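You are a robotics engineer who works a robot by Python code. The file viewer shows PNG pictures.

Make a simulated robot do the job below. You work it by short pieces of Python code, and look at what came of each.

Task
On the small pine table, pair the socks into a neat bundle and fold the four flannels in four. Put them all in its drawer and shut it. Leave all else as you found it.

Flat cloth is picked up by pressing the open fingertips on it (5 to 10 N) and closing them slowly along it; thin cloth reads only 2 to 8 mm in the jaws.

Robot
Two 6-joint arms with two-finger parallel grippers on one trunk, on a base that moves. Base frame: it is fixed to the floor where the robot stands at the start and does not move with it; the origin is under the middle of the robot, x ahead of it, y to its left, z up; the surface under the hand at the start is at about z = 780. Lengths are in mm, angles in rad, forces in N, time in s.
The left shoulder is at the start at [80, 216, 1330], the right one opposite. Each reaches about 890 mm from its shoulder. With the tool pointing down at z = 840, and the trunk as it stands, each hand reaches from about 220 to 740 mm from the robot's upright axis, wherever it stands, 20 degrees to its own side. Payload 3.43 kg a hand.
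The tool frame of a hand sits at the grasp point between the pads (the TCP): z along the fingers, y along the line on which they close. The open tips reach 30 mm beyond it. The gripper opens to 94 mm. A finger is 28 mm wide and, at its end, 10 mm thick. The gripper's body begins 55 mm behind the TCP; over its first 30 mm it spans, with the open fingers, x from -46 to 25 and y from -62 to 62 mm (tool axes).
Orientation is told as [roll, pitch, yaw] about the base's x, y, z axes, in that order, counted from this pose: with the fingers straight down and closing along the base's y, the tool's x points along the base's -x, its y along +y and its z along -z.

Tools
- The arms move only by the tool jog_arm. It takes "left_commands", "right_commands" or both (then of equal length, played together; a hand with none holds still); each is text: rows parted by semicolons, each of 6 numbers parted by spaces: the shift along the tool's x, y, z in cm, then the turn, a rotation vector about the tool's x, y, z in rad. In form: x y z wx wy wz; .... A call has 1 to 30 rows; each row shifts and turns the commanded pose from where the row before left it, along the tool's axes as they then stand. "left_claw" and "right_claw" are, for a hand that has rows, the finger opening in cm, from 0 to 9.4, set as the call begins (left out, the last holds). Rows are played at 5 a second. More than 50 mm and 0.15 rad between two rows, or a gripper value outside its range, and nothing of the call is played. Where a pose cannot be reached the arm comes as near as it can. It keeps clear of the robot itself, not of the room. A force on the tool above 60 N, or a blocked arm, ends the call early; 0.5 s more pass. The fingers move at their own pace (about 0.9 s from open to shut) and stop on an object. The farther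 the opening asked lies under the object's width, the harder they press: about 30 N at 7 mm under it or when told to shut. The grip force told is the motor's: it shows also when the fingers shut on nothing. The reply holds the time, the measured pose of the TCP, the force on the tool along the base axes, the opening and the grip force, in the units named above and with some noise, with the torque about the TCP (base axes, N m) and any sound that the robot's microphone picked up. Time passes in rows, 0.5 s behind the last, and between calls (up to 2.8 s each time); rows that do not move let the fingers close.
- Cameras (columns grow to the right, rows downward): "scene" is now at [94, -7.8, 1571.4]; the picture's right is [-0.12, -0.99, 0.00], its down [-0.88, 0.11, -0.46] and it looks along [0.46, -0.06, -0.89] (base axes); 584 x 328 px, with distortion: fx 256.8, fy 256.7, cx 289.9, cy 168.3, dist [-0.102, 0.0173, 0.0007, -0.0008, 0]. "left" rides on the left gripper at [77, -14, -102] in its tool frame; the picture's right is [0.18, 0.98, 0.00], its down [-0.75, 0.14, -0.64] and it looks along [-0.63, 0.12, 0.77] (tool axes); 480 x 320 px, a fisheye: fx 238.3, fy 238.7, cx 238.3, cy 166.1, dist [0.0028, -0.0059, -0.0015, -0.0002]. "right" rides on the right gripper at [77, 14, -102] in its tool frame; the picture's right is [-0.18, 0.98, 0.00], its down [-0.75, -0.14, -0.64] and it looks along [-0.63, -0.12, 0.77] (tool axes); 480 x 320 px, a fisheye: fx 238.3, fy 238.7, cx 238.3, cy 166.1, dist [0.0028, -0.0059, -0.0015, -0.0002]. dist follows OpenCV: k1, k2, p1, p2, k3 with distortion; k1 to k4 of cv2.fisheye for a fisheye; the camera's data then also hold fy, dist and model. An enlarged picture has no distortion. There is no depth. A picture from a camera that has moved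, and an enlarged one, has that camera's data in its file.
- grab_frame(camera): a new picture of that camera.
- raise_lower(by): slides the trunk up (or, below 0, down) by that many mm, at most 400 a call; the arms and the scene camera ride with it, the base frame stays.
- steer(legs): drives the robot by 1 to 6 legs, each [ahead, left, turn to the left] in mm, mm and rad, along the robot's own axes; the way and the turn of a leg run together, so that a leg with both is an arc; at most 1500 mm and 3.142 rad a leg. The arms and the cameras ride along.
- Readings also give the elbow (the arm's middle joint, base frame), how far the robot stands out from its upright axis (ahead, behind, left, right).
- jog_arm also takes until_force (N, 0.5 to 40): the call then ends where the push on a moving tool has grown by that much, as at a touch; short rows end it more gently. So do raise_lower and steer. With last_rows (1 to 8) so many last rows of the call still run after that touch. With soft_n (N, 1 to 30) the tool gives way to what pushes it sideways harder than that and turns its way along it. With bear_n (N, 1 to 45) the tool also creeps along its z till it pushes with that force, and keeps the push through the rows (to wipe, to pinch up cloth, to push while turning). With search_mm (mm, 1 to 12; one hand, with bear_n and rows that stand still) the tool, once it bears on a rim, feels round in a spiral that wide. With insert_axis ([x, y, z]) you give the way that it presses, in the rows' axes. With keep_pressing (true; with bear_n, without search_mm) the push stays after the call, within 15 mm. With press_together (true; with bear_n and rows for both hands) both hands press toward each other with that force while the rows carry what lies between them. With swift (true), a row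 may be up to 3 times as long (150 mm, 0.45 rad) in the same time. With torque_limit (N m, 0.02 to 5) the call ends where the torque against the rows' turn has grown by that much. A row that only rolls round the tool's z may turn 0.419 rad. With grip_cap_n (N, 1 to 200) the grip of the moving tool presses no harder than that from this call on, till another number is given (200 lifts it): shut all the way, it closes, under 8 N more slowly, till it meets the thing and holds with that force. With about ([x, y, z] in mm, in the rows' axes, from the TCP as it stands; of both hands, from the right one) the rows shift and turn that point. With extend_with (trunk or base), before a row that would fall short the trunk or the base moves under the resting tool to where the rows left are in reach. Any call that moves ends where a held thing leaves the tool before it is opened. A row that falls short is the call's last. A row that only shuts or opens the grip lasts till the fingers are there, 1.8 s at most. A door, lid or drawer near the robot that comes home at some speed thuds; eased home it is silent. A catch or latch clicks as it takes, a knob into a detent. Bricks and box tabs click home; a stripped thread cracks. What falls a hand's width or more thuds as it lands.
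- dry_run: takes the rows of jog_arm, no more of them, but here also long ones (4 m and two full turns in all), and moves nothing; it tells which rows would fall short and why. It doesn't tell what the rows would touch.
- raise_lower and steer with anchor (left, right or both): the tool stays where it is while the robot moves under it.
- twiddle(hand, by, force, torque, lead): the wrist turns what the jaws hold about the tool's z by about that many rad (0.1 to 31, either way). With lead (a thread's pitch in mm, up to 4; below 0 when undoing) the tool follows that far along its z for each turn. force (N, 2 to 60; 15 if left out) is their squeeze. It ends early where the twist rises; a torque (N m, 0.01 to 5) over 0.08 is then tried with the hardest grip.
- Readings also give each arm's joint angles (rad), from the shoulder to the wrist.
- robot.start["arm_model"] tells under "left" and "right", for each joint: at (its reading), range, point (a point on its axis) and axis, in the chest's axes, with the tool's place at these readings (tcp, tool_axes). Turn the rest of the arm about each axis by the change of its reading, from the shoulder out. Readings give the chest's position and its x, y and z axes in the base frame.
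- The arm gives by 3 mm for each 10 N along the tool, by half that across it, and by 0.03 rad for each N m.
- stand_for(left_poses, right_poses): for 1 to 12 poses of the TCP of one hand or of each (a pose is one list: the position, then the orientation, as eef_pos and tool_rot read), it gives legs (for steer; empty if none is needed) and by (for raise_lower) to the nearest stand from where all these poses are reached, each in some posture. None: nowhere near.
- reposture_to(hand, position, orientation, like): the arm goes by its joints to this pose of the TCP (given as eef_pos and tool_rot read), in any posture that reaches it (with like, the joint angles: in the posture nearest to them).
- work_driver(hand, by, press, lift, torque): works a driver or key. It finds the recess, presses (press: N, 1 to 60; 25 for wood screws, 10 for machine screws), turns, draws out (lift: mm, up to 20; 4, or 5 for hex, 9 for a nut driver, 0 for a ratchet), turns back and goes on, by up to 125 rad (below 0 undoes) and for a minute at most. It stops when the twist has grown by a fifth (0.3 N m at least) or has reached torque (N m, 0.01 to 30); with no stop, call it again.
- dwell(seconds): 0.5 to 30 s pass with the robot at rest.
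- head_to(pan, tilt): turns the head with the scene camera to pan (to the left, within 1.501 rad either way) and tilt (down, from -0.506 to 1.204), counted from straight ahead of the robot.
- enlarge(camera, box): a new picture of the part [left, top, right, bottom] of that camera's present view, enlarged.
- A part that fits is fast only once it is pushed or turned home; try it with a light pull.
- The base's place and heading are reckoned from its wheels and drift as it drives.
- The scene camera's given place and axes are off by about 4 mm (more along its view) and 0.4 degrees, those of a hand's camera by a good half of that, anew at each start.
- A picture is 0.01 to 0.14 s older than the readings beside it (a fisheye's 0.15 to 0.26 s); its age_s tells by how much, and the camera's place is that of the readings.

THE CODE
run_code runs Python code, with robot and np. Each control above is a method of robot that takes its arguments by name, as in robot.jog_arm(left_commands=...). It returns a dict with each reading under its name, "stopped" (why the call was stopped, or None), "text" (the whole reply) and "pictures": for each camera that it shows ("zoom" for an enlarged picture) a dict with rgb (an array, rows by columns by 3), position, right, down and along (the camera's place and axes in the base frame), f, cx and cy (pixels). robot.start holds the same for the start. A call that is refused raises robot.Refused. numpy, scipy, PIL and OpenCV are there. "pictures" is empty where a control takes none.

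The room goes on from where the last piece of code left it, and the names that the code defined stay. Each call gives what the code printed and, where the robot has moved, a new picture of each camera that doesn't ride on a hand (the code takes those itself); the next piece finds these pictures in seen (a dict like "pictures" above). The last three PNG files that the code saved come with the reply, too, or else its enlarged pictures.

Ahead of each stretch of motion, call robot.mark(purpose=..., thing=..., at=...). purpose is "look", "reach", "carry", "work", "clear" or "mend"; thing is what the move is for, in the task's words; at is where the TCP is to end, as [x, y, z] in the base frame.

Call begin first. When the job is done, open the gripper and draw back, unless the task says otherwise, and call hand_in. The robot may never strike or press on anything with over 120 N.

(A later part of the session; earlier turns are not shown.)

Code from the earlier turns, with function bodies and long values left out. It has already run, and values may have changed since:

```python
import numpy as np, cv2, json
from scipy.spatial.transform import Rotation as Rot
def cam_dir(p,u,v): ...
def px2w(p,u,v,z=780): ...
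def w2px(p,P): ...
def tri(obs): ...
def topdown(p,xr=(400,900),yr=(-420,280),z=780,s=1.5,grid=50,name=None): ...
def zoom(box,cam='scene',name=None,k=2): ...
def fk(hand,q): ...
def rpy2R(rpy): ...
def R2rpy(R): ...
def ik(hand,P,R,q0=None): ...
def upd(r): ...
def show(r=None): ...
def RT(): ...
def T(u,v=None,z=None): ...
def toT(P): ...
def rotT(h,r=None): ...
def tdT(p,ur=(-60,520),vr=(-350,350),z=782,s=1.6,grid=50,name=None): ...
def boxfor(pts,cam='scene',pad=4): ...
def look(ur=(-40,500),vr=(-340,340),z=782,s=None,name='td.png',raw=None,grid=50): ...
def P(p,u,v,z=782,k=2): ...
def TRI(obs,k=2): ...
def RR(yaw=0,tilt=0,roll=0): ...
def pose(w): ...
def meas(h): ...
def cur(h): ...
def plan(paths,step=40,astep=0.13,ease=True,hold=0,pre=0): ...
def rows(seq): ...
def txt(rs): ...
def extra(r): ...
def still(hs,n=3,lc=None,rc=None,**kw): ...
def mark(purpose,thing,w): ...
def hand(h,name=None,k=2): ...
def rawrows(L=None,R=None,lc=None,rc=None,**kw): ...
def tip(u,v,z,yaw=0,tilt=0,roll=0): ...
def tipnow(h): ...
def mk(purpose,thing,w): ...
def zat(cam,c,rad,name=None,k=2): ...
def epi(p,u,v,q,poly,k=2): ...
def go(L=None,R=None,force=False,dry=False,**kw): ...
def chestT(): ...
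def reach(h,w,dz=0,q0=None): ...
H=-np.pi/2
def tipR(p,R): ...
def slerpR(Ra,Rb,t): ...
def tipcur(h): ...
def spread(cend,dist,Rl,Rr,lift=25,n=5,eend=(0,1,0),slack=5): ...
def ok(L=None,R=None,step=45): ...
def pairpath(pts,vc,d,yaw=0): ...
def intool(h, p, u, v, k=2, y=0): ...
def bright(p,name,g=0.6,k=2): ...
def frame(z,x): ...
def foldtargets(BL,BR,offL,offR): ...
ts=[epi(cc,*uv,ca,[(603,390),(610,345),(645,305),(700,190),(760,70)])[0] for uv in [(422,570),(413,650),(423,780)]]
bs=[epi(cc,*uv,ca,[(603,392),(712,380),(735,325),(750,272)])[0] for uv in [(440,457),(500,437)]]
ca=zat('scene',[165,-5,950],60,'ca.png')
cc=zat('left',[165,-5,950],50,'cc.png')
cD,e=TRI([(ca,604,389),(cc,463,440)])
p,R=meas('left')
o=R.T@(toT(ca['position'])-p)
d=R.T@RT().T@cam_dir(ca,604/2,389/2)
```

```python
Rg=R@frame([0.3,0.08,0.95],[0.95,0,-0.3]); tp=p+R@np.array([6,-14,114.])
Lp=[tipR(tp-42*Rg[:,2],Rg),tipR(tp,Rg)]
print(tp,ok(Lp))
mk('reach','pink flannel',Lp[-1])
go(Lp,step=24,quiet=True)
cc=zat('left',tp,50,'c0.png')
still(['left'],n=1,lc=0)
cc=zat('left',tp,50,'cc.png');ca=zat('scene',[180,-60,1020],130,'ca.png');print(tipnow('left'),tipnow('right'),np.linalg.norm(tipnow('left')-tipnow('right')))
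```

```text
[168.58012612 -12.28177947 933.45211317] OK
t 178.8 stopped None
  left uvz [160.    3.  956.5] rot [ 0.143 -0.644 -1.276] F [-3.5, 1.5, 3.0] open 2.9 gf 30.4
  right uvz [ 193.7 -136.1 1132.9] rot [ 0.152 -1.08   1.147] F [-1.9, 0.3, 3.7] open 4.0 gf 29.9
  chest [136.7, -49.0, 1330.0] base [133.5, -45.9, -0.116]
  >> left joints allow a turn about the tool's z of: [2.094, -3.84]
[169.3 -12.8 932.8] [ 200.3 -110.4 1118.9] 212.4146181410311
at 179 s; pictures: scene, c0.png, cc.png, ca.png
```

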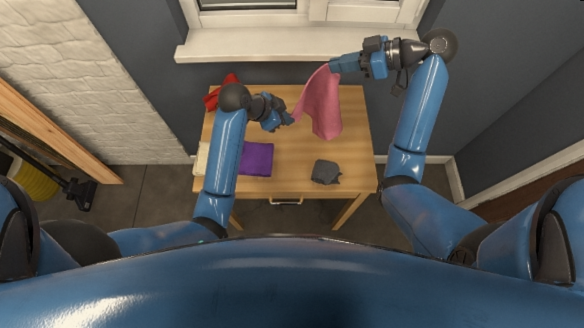

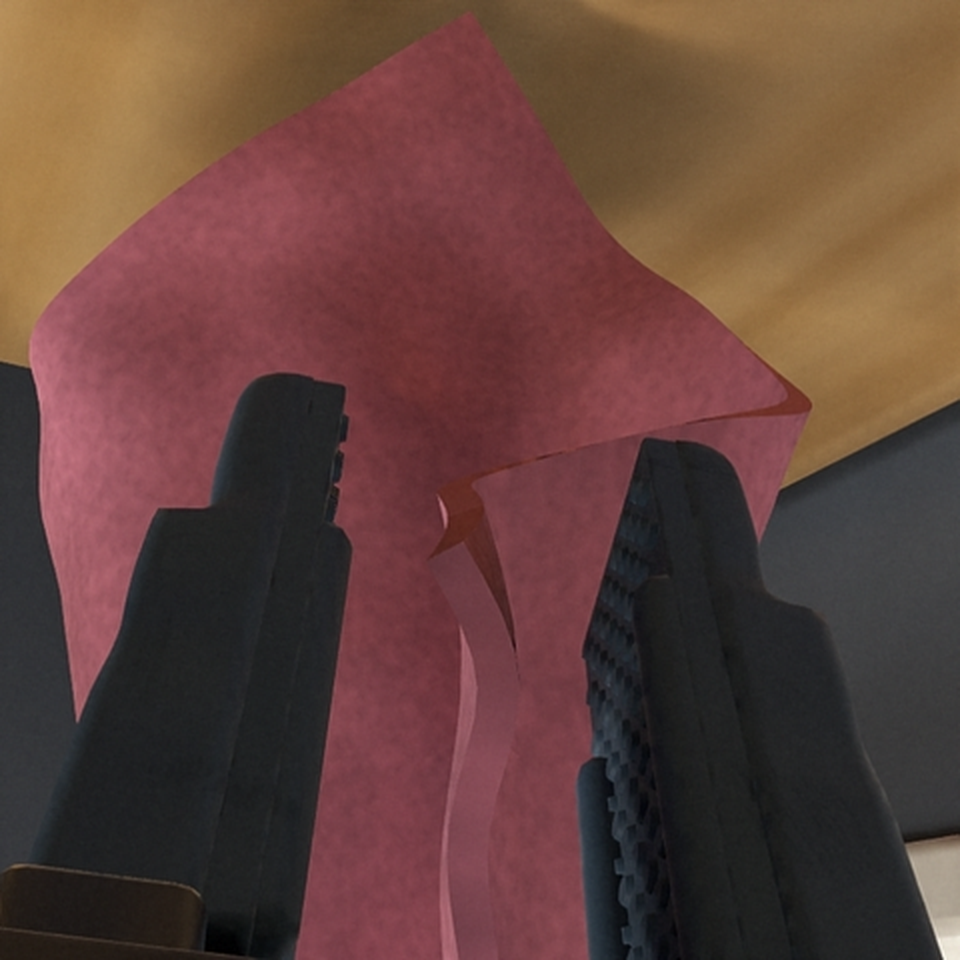

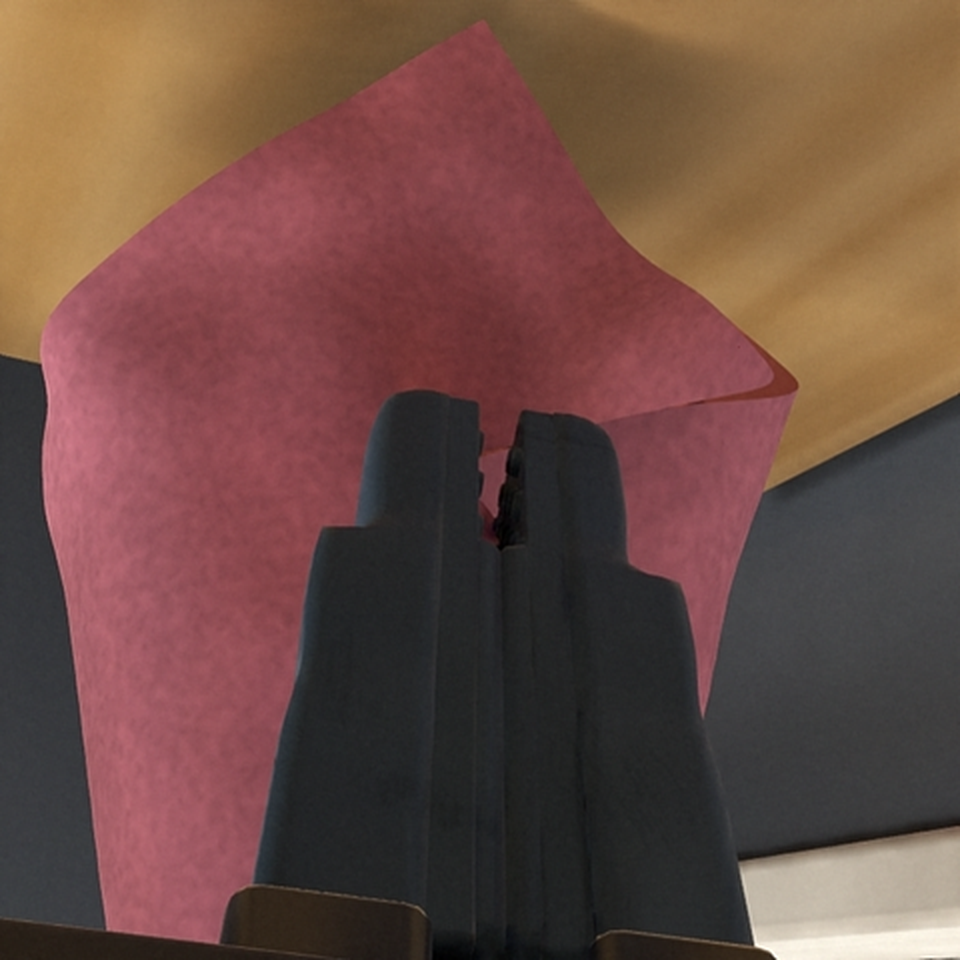

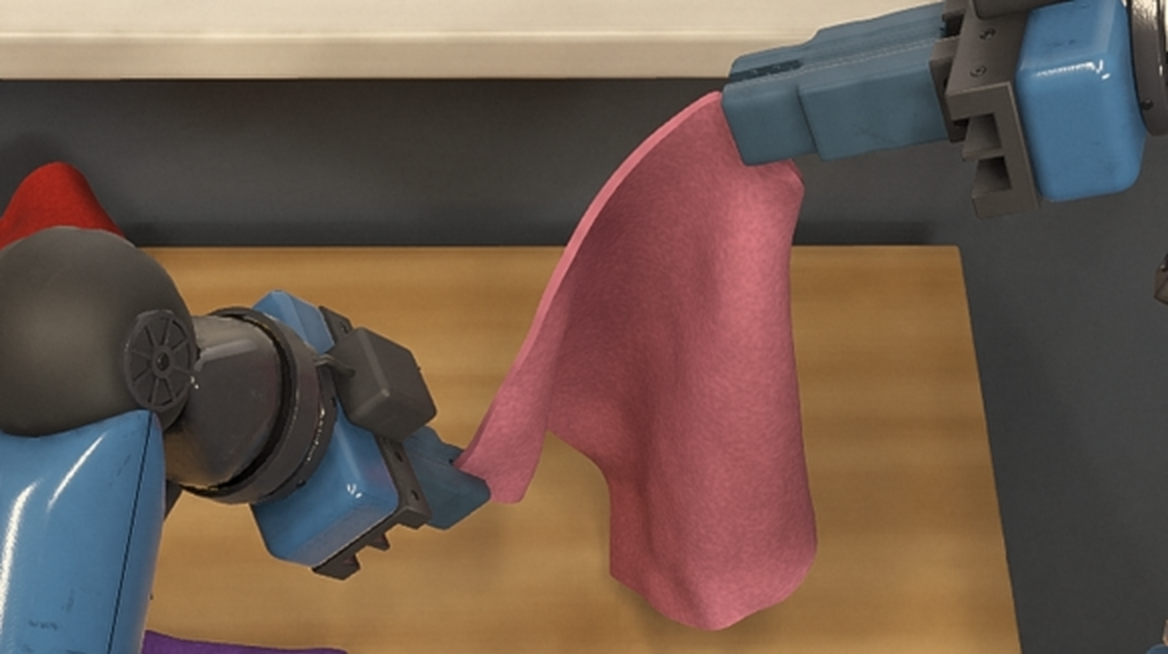

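```python
Lp,Rp=spread([142,-125,1030],213,RR(H,0,1.0),RR(1.35,0.95,0),lift=25)
print(ok(Lp,Rp))
mk('work','pink flannel',Lp[-1])
go(Lp,Rp,step=28,hold=2)
pl=hand('left');pr=hand('right');ca=zat('scene',[150,-125,900],200,'ca.png')
```

```text
right hand would fall short: row 4, 5, 6, 8 (row 4: joint 5 at its end (1 is at the shoulder); short by 11.0 mm and 0.017 rad; the
Traceback (most recent call last):
  File "code81", line 5, in <module>
    go(Lp,Rp,step=28,hold=2)
    ~~^^^^^^^^^^^^^^^^^^^^^^
  File "code31", line 15, in go
    if 'every row is in reach' not in t: raise RuntimeError(t)
                                         ^^^^^^^^^^^^^^^^^^^^^
RuntimeError: right hand would fall short: row 4, 5, 6, 8 (row 4: joint 5 at its end (1 is at the shoulder); short by 6.0 mm and 0.017 rad; the last pose is in reach with the trunk moved by 100.0 mm; with extend_with the robot looks for a place from which the rows are in reach)
at 179 s; pictures: scene
```

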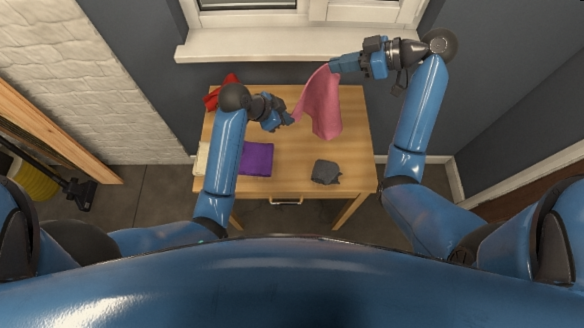

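```python
Rr=frame([0.42,0.78,-0.46],[0.05,-0.55,-0.85])
Lp,Rp=spread([142,-125,1030],213,RR(H,0,1.0),Rr,lift=18)
print(ok(Lp,Rp))
mk('work','pink flannel',Lp[-1])
go(Lp,Rp,step=28,hold=2)
pl=hand('left');pr=hand('right');ca=zat('scene',[150,-125,900],200,'ca.png')
```

```text
OK
t 181.4 stopped None
  left uvz [ 117.4  -18.8 1045.9] rot [ 1.    -0.002 -1.571] F [-2.7, 0.9, 1.1] open 2.9 gf 30.3
  right uvz [ 128.9 -254.2 1040.5] rot [-0.52  -1.011  1.67 ] F [-1.3, 3.5, 6.0] open 4.0 gf 29.9
  chest [136.8, -48.9, 1330.0] base [133.5, -45.9, -0.116]
  >> left joints allow a turn about the tool's z of: [1.92, -4.014]
  >> right joints allow a turn about the tool's z of: [4.189, -1.571]
at 183 s; pictures: scene, left.png, right.png, ca.png
```

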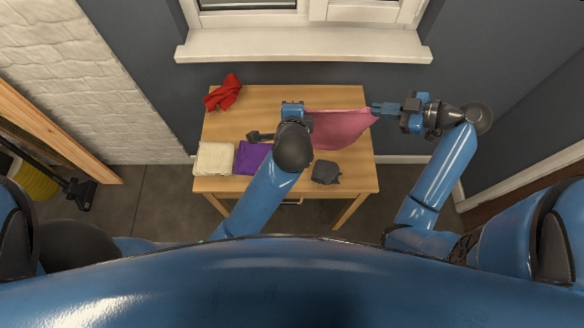

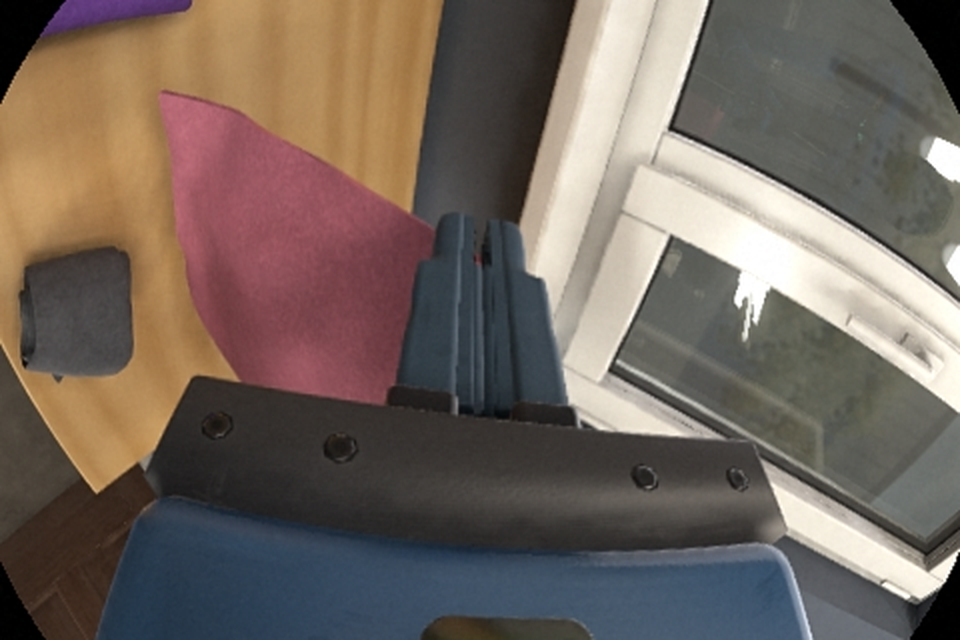

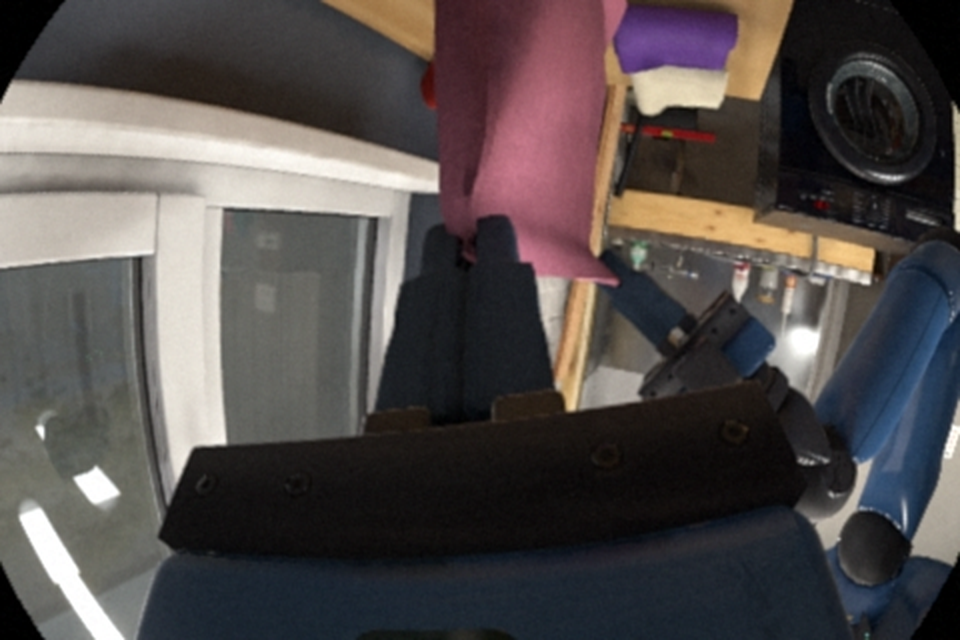

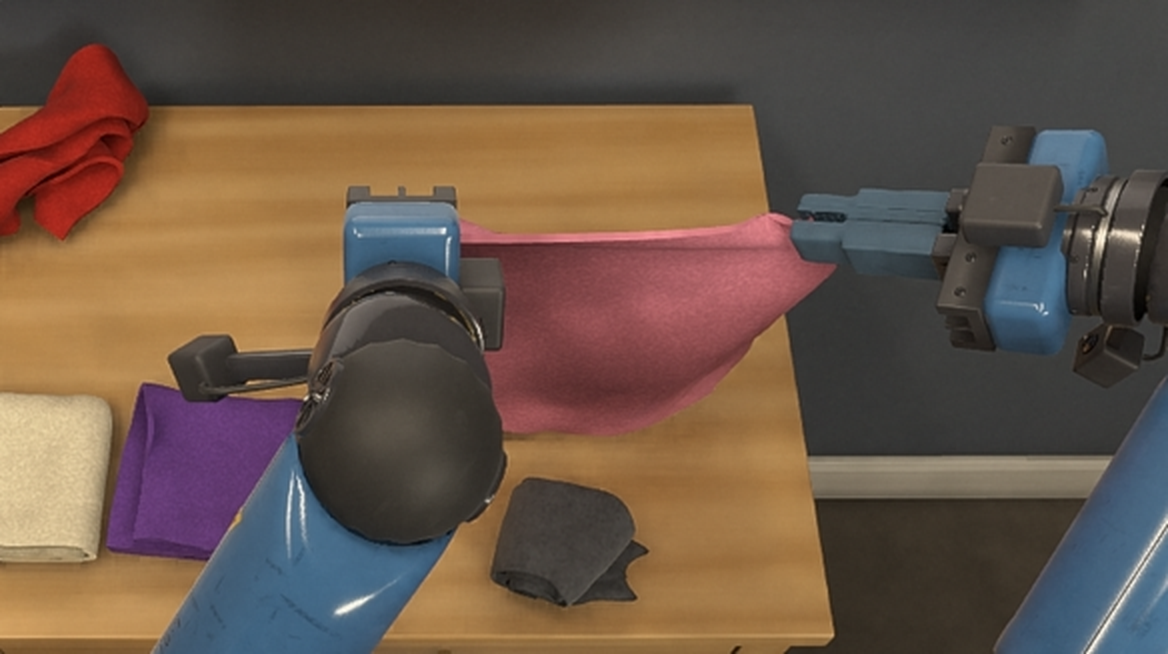

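```python
ca=zat('scene',[160,-200,900],110,'ca.png'); cr=zoom([150,0,340,30],cam='right',name='cr.png'); cc=zoom([60,90,220,220],cam='left',name='cc.png')
print([P(pl,162,91,z_) for z_ in (795,805,815)])
```

```text
[array([144. ,  -5.7, 795. ]), array([139.9,  -3.5, 805. ]), array([135.8,  -1.3, 815. ])]
at 183 s; pictures: ca.png, cr.png, cc.png
```

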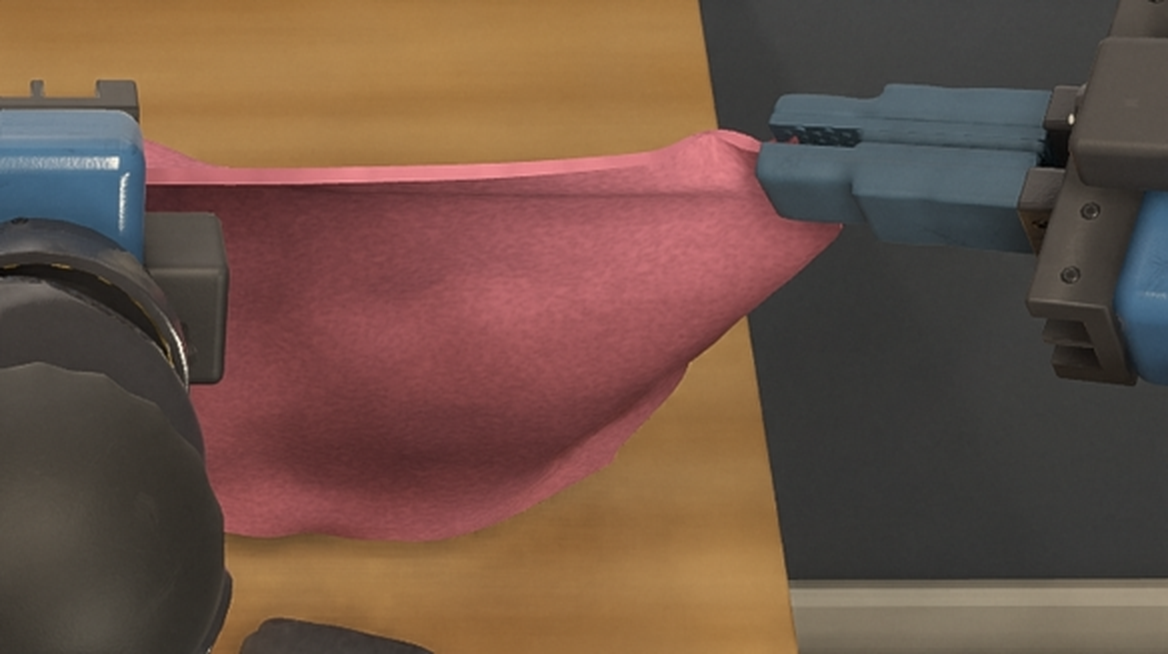

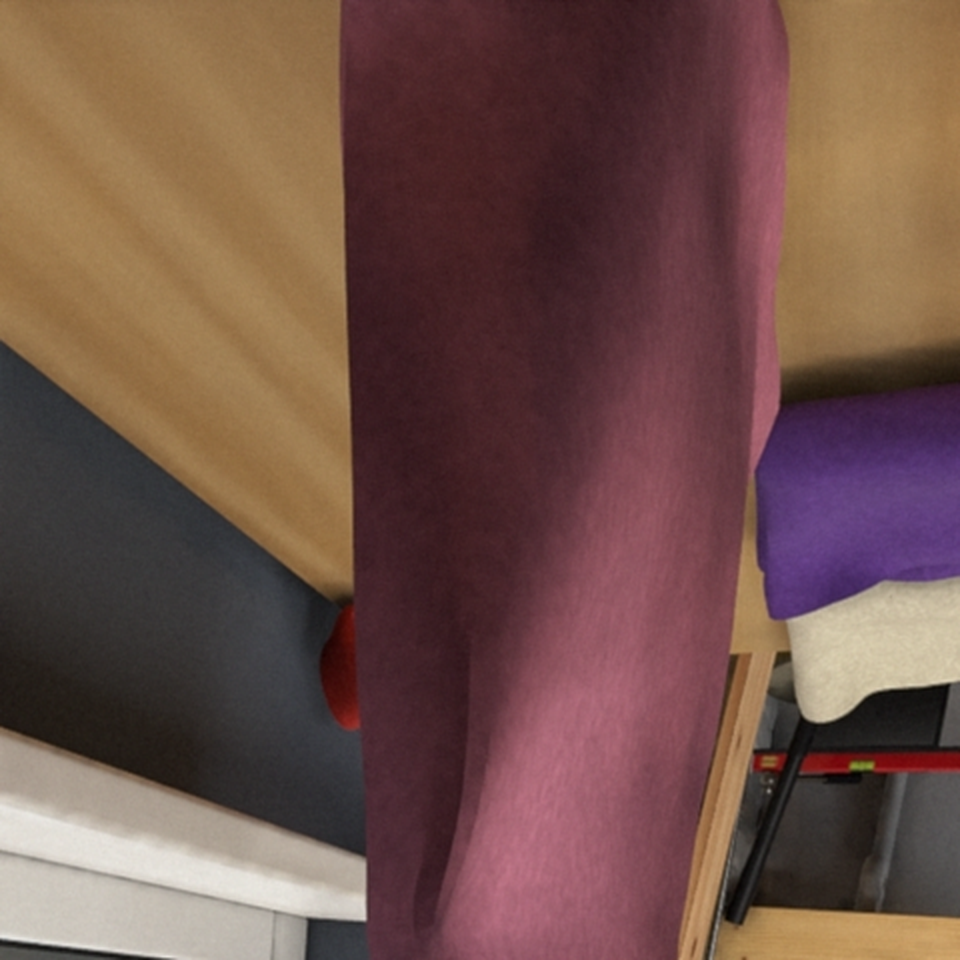

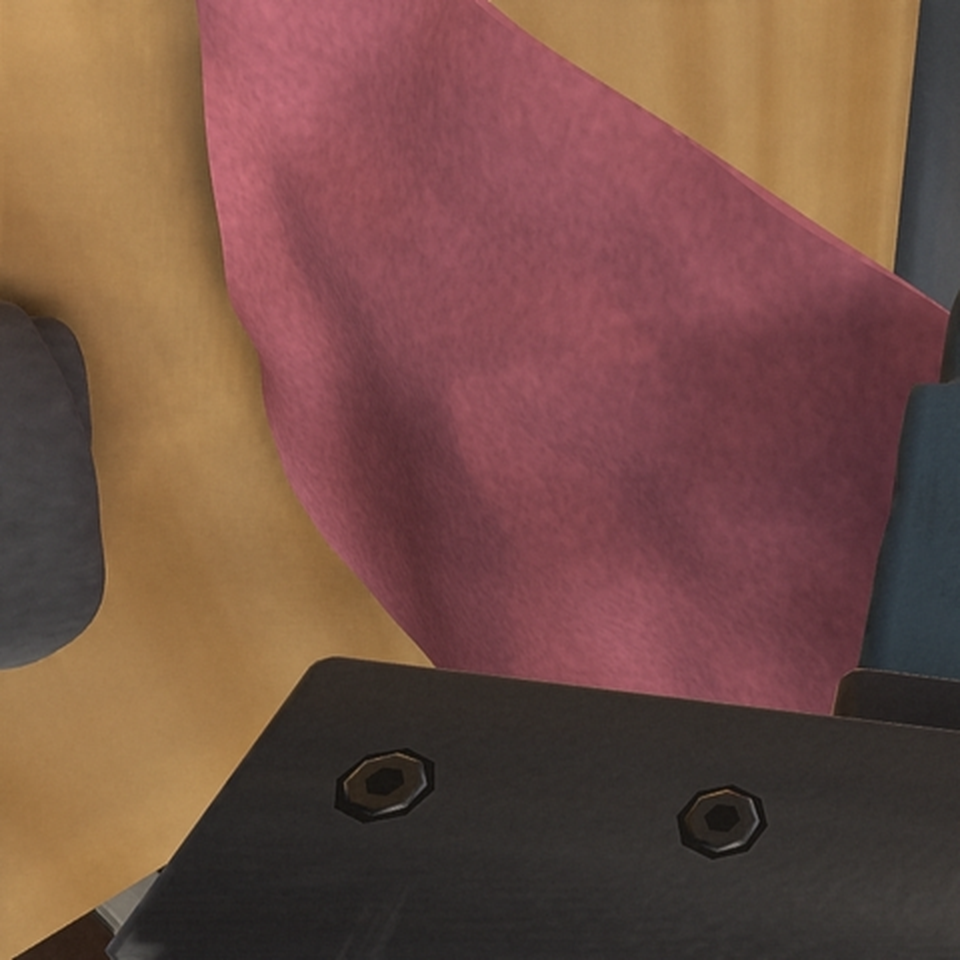

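```python
Rz=lambda a:Rot.from_euler('z',a).as_matrix()
Ry=lambda a:Rot.from_euler('y',a).as_matrix()
Rr2=Rz(-0.45)@Rr
def pp2(pts,d):
    L=[];R=[]
    for u,v,z,tl,Rr_ in pts:
        L.append(tipR([u,v+d/2,z],RR(H,0,tl)));R.append(tipR([u,v-d/2,z],Rr_))
    return L,R
Lp,Rp=pp2([(136,-132,1024,1.0,Rz(-0.3)@Rr),(150,-132,1010,0.95,Rr2),(195,-127,990,0.85,Rr2),(245,-121,958,0.8,Ry(0.1)@Rr2)],213)
print(ok(Lp,Rp))
mk('work','pink flannel',Lp[-1])
go(Lp,Rp,step=22,astep=0.1)
pl=hand('left');pr=hand('right');ca=zat('scene',[190,-125,840],170,'ca.png')
```

```text
OK
t 185.5 stopped None
  left uvz [223.9 -15.  978.9] rot [ 0.805 -0.005 -1.571] F [-3.3, -1.2, 1.4] open 2.9 gf 30.0
  right uvz [ 224.4 -242.9  970.7] rot [-0.361 -0.967  1.086] F [-1.4, 1.0, 6.8] open 4.0 gf 29.7
  chest [136.3, -48.9, 1330.0] base [133.5, -45.9, -0.116]
  >> left joints allow a turn about the tool's z of: [1.92, -4.014]
  >> right joints allow a turn about the tool's z of: [4.014, -1.745]
at 186 s; pictures: scene, left.png, right.png, ca.png
```

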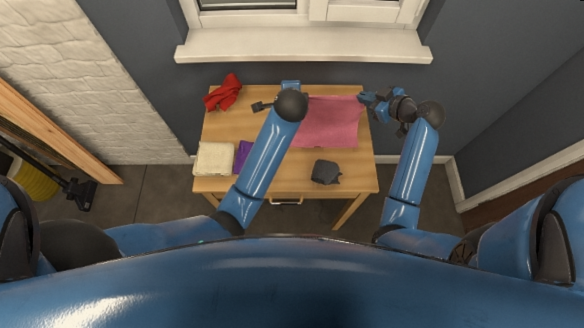

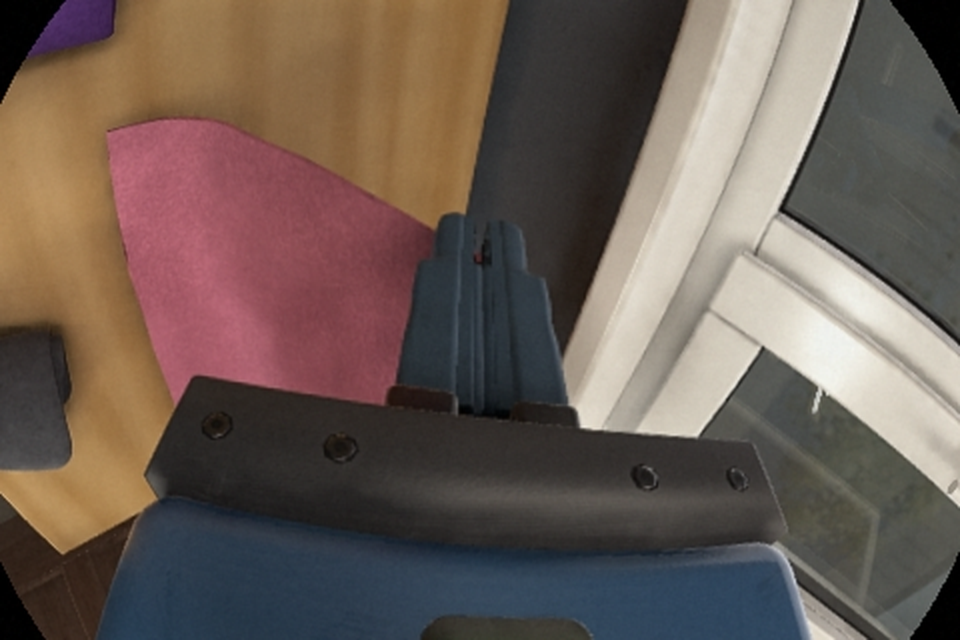

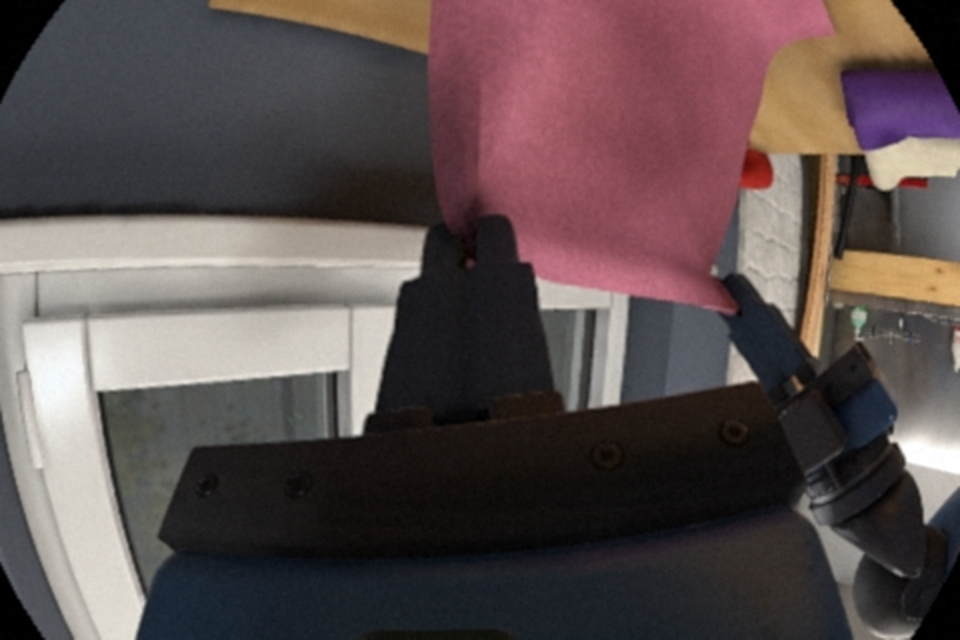

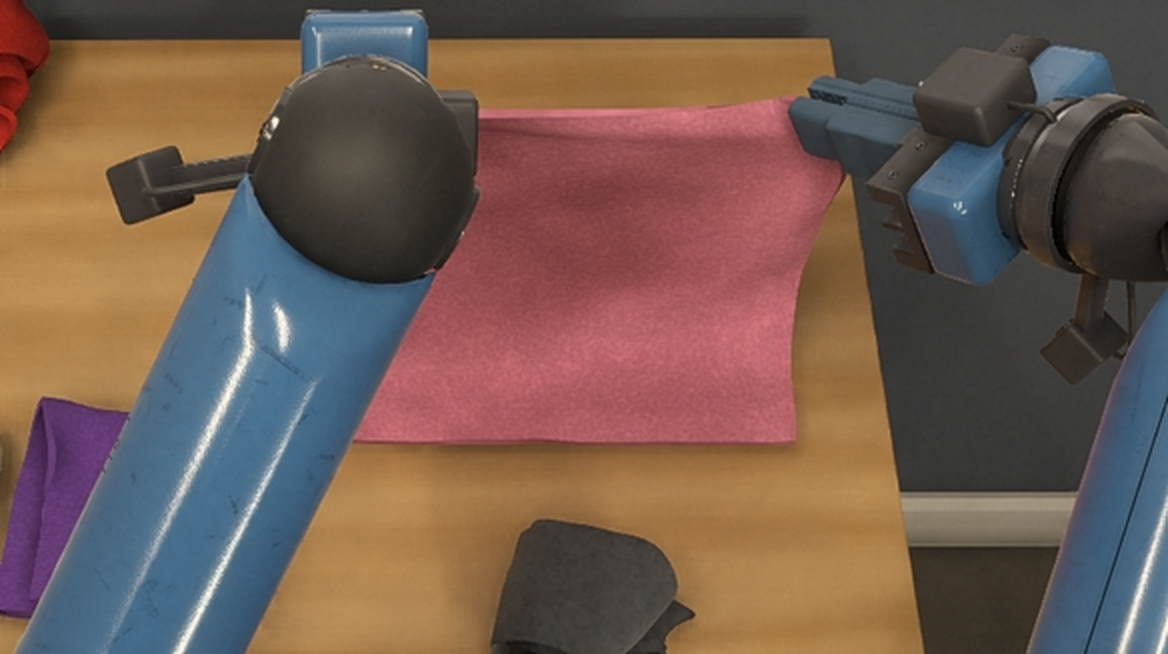

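```python
print(P(ca,796,441,786),P(pl,107,131,786))
Rr3=Ry(0.1)@Rr2
Lp,Rp=pp2([(275,-122,922,0.75,Rr3),(300,-124,890,0.72,Rr3)],213)
go(Lp,Rp,step=22)
pl=hand('left');pr=hand('right');ca=zat('scene',[220,-125,820],150,'ca.png')
```

```text
[ 161.1 -249.7  786. ] [159.1  -3.8 786. ]
t 187.3 stopped None
  left uvz [280.6 -18.5 912.7] rot [ 0.724 -0.002 -1.573] F [-0.8, 0.8, 1.2] open 2.9 gf 29.9
  right uvz [ 279.9 -245.7  902.2] rot [-0.36  -0.967  1.087] F [-2.5, 1.3, 4.3] open 3.6 gf 29.8
  chest [136.6, -49.0, 1330.0] base [133.6, -45.9, -0.116]
  >> left joints allow a turn about the tool's z of: [1.92, -4.014]
  >> right joints allow a turn about the tool's z of: [4.189, -1.745]
at 187 s; pictures: scene, left.png, right.png, ca.png
```

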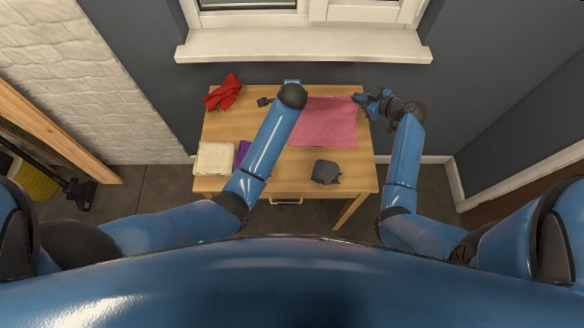

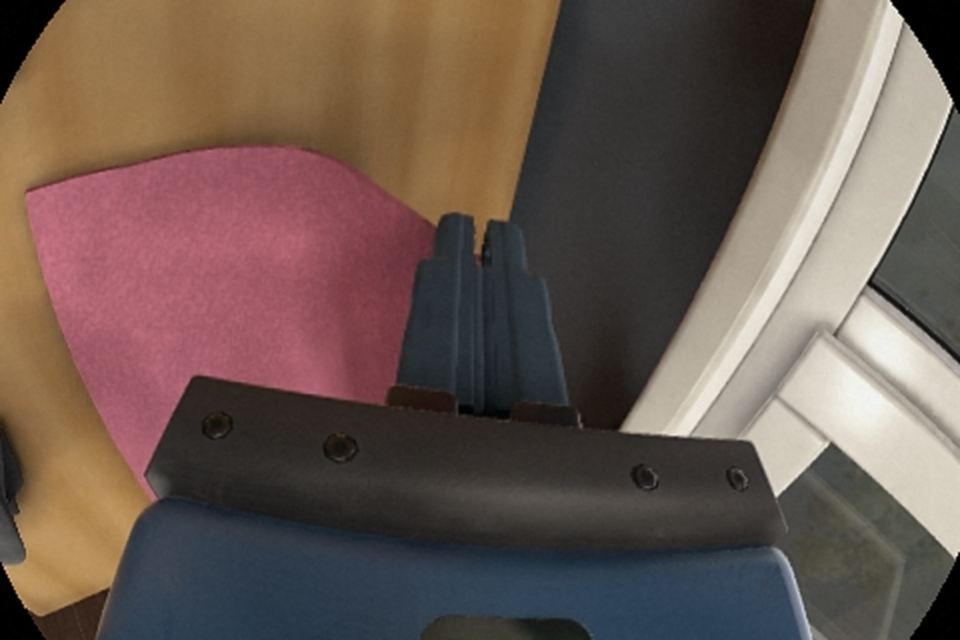

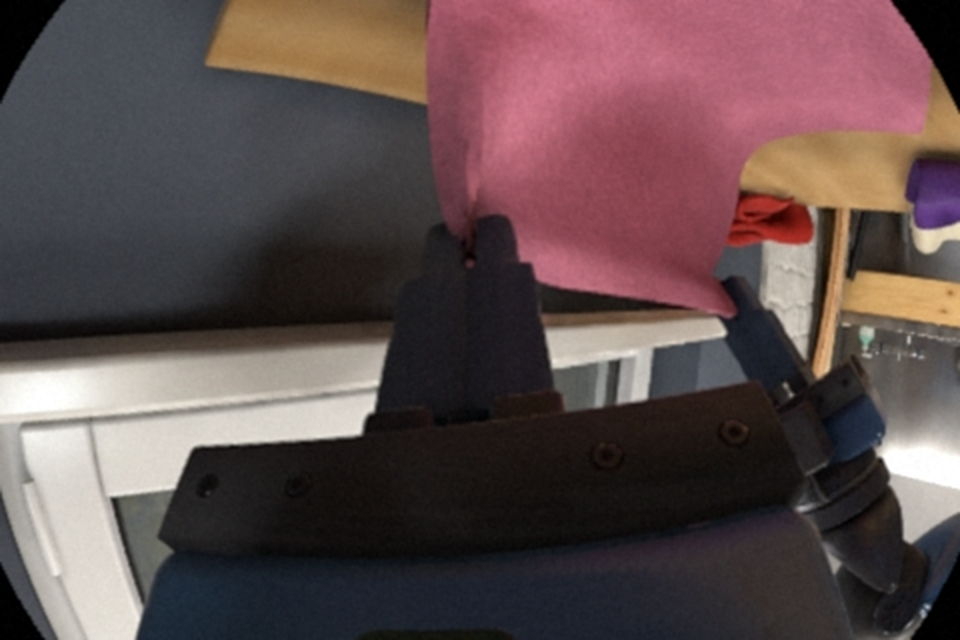

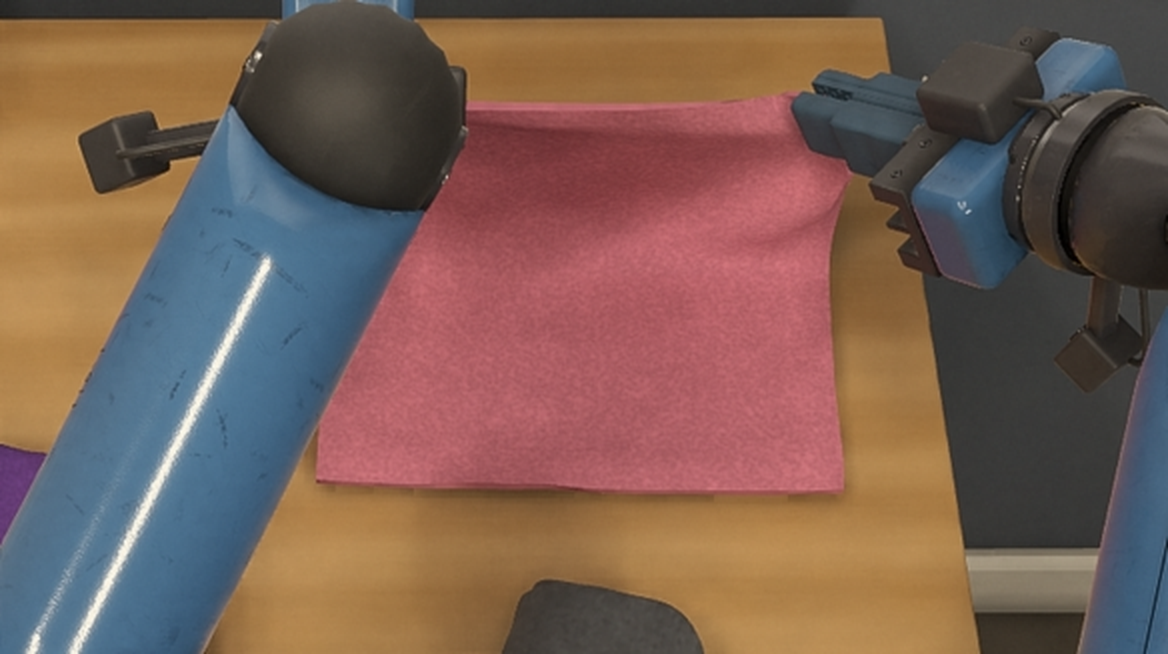

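```python
BL=(P(ca,317,481,786)+P(pl,26,192,786))/2; BR=P(ca,843,491,786)+[-2,0,0]
print(BL,BR,np.linalg.norm(BL-BR))
c,d,yw=foldtargets(BL,BR,(15,4),(12,29)); print(c,d,yw)
Rend=Ry(-0.7)@frame([0,np.sin(.8),-np.cos(.8)],[0,-np.cos(.8),-np.sin(.8)])
Lp,_=pairpath([(c[0]+95,872,0.75,c[1]-2),(c[0]+50,843,0.8,c[1]),(c[0]+15,813,0.85,c[1]),(c[0],800,0.85,c[1])],c[1],213,yaw=yw)
e=np.array([-np.sin(yw),np.cos(yw),0])
Rp=[tipR(p+30*R[:,2]-213*e+[0,0,4*t],slerpR(Rr3,Rend,t)) for (p,R),t in zip(Lp,(0.4,0.75,0.97,1))]
mk('work','pink flannel',Lp[-1])
go(Lp,Rp,step=22)
pl=hand('left');pr=hand('right');p1=look((100,360),(-310,40))
print(tipnow('left'),tipnow('right'))
```

```text
[163.8   -5.15 786.  ] [ 157.6 -249.7  786. ] 244.62858070961371
[ 174.51247028 -115.27116666  786.        ] 211.64984331004237 -0.03952208842446532
t 189.8 stopped None
  left uvz [156.   -9.  819.4] rot [ 0.845 -0.002 -1.611] F [-0.4, 0.6, -0.3] open 2.9 gf 29.4
  right uvz [ 156.2 -243.   820.3] rot [-0.876 -0.586  2.15 ] F [0.0, 1.4, 5.5] open 3.2 gf 29.8
  chest [136.6, -49.1, 1330.0] base [133.5, -45.9, -0.116]
  >> left joints allow a turn about the tool's z of: [2.094, -3.84]
  >> right joints allow a turn about the tool's z of: [5.236, -0.524]
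[178.4 -10.  799.5] [ 169.7 -221.5  804.3]
at 190 s; pictures: scene, left.png, right.png, td.png
```

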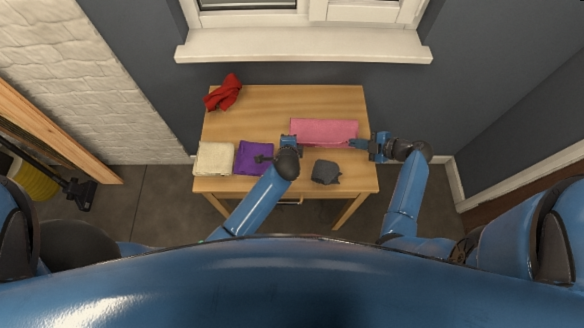

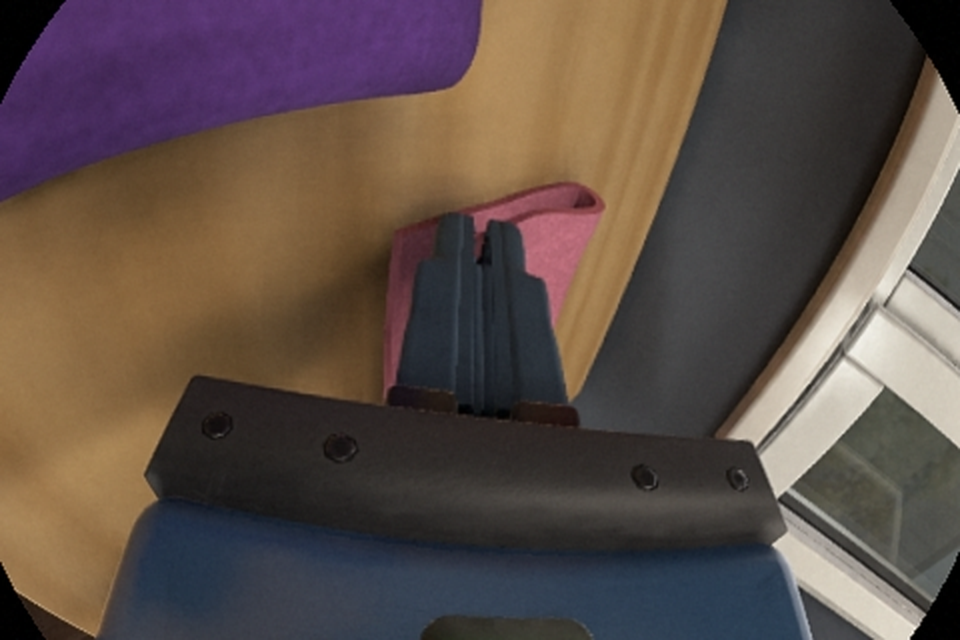

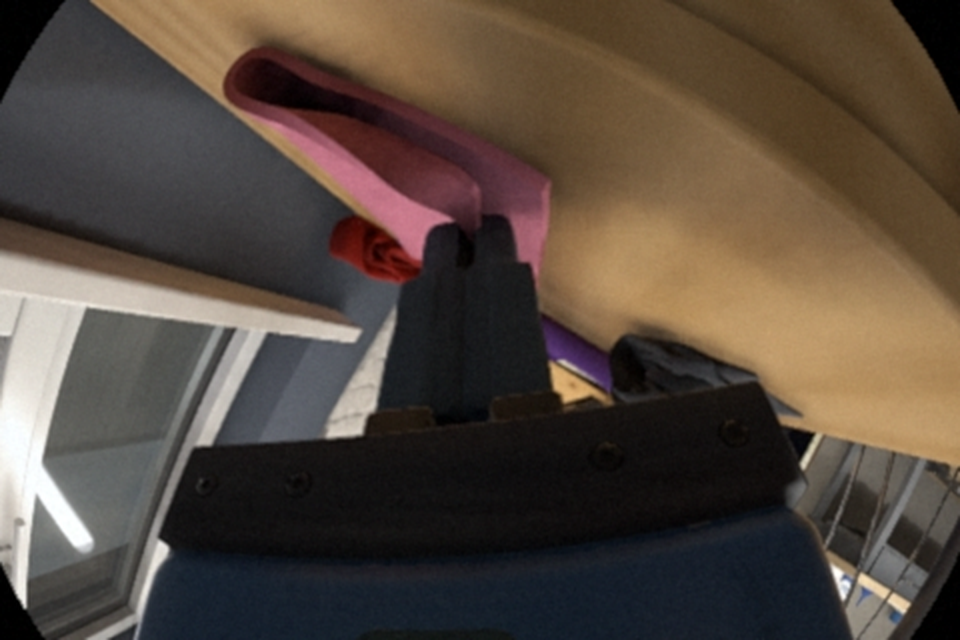

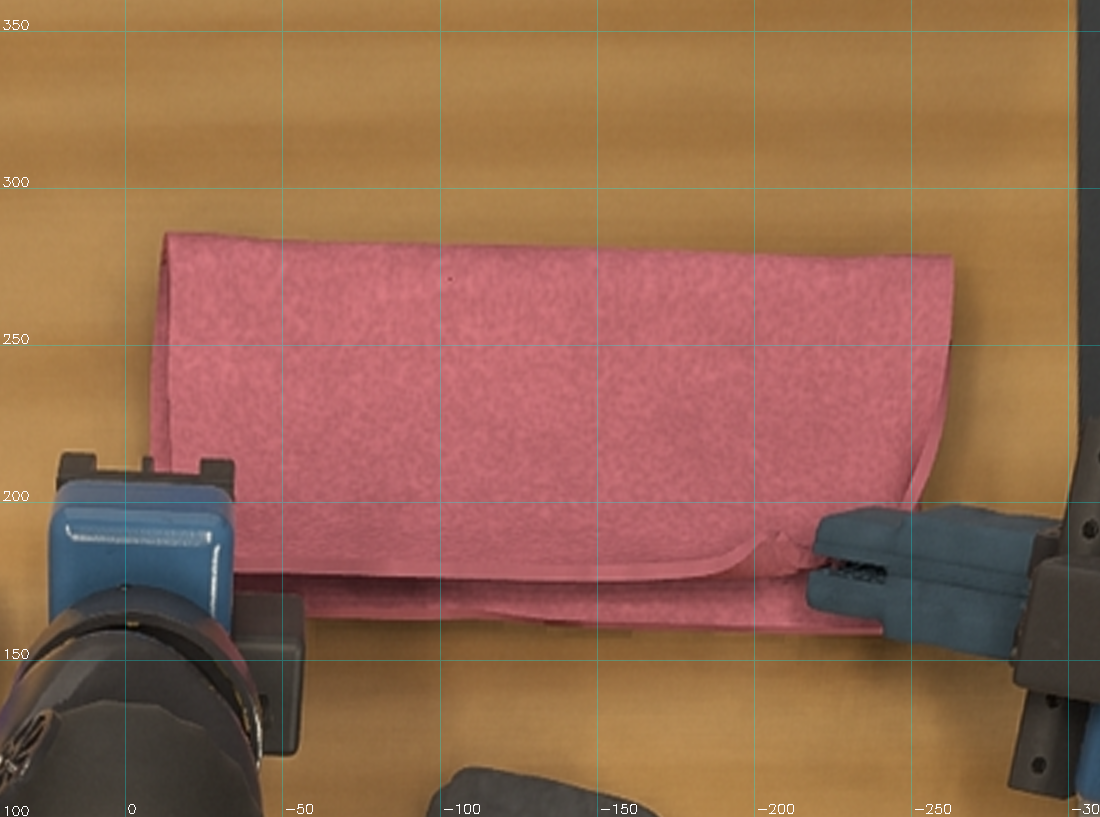

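```python
(pL,RL),(pR,RRr)=cur('left'),cur('right')
go([(pL+[0,6,0],RL)],[(pR+[0,6,0],RRr)],step=8,quiet=True)
(pL,RL),(pR,RRr)=cur('left'),cur('right')
Lp=[(pL+[-10,0,5],RL),(pL+[-32,0,24],RL)]; Rp=[(pR+[-4,-11,5],RRr),(pR+[-14,-36,26],RRr)]
mk('clear','pink flannel',Lp[-1])
go(Lp,Rp,lc=15,rc=22,step=15,pre=2)
p1=look((100,360),(-310,40)); c1=zat('scene',[370,245,800],100);bright(c1,'c1.png',0.8); c2=zat('left',[360,240,800],110) if False else None
tdT(c1,(290,470),(150,340),786,4.5,grid=25,name='t.png');
```

```text
t 192.7 stopped None
  left uvz [124.2  -2.7 844.1] rot [ 0.853 -0.002 -1.611] F [-1.8, 1.5, 1.5] open 14.8 gf 0.1
  right uvz [ 142.8 -273.6  845.9] rot [-0.885 -0.581  2.156] F [0.7, 1.2, 3.9] open 22.3 gf 0.1
  chest [136.6, -49.1, 1330.0] base [133.5, -45.9, -0.116]
  >> left joints allow a turn about the tool's z of: [2.094, -3.84]
  >> right joints allow a turn about the tool's z of: [5.236, -0.524]
at 193 s; pictures: scene, td.png, c1.png, t.png
```

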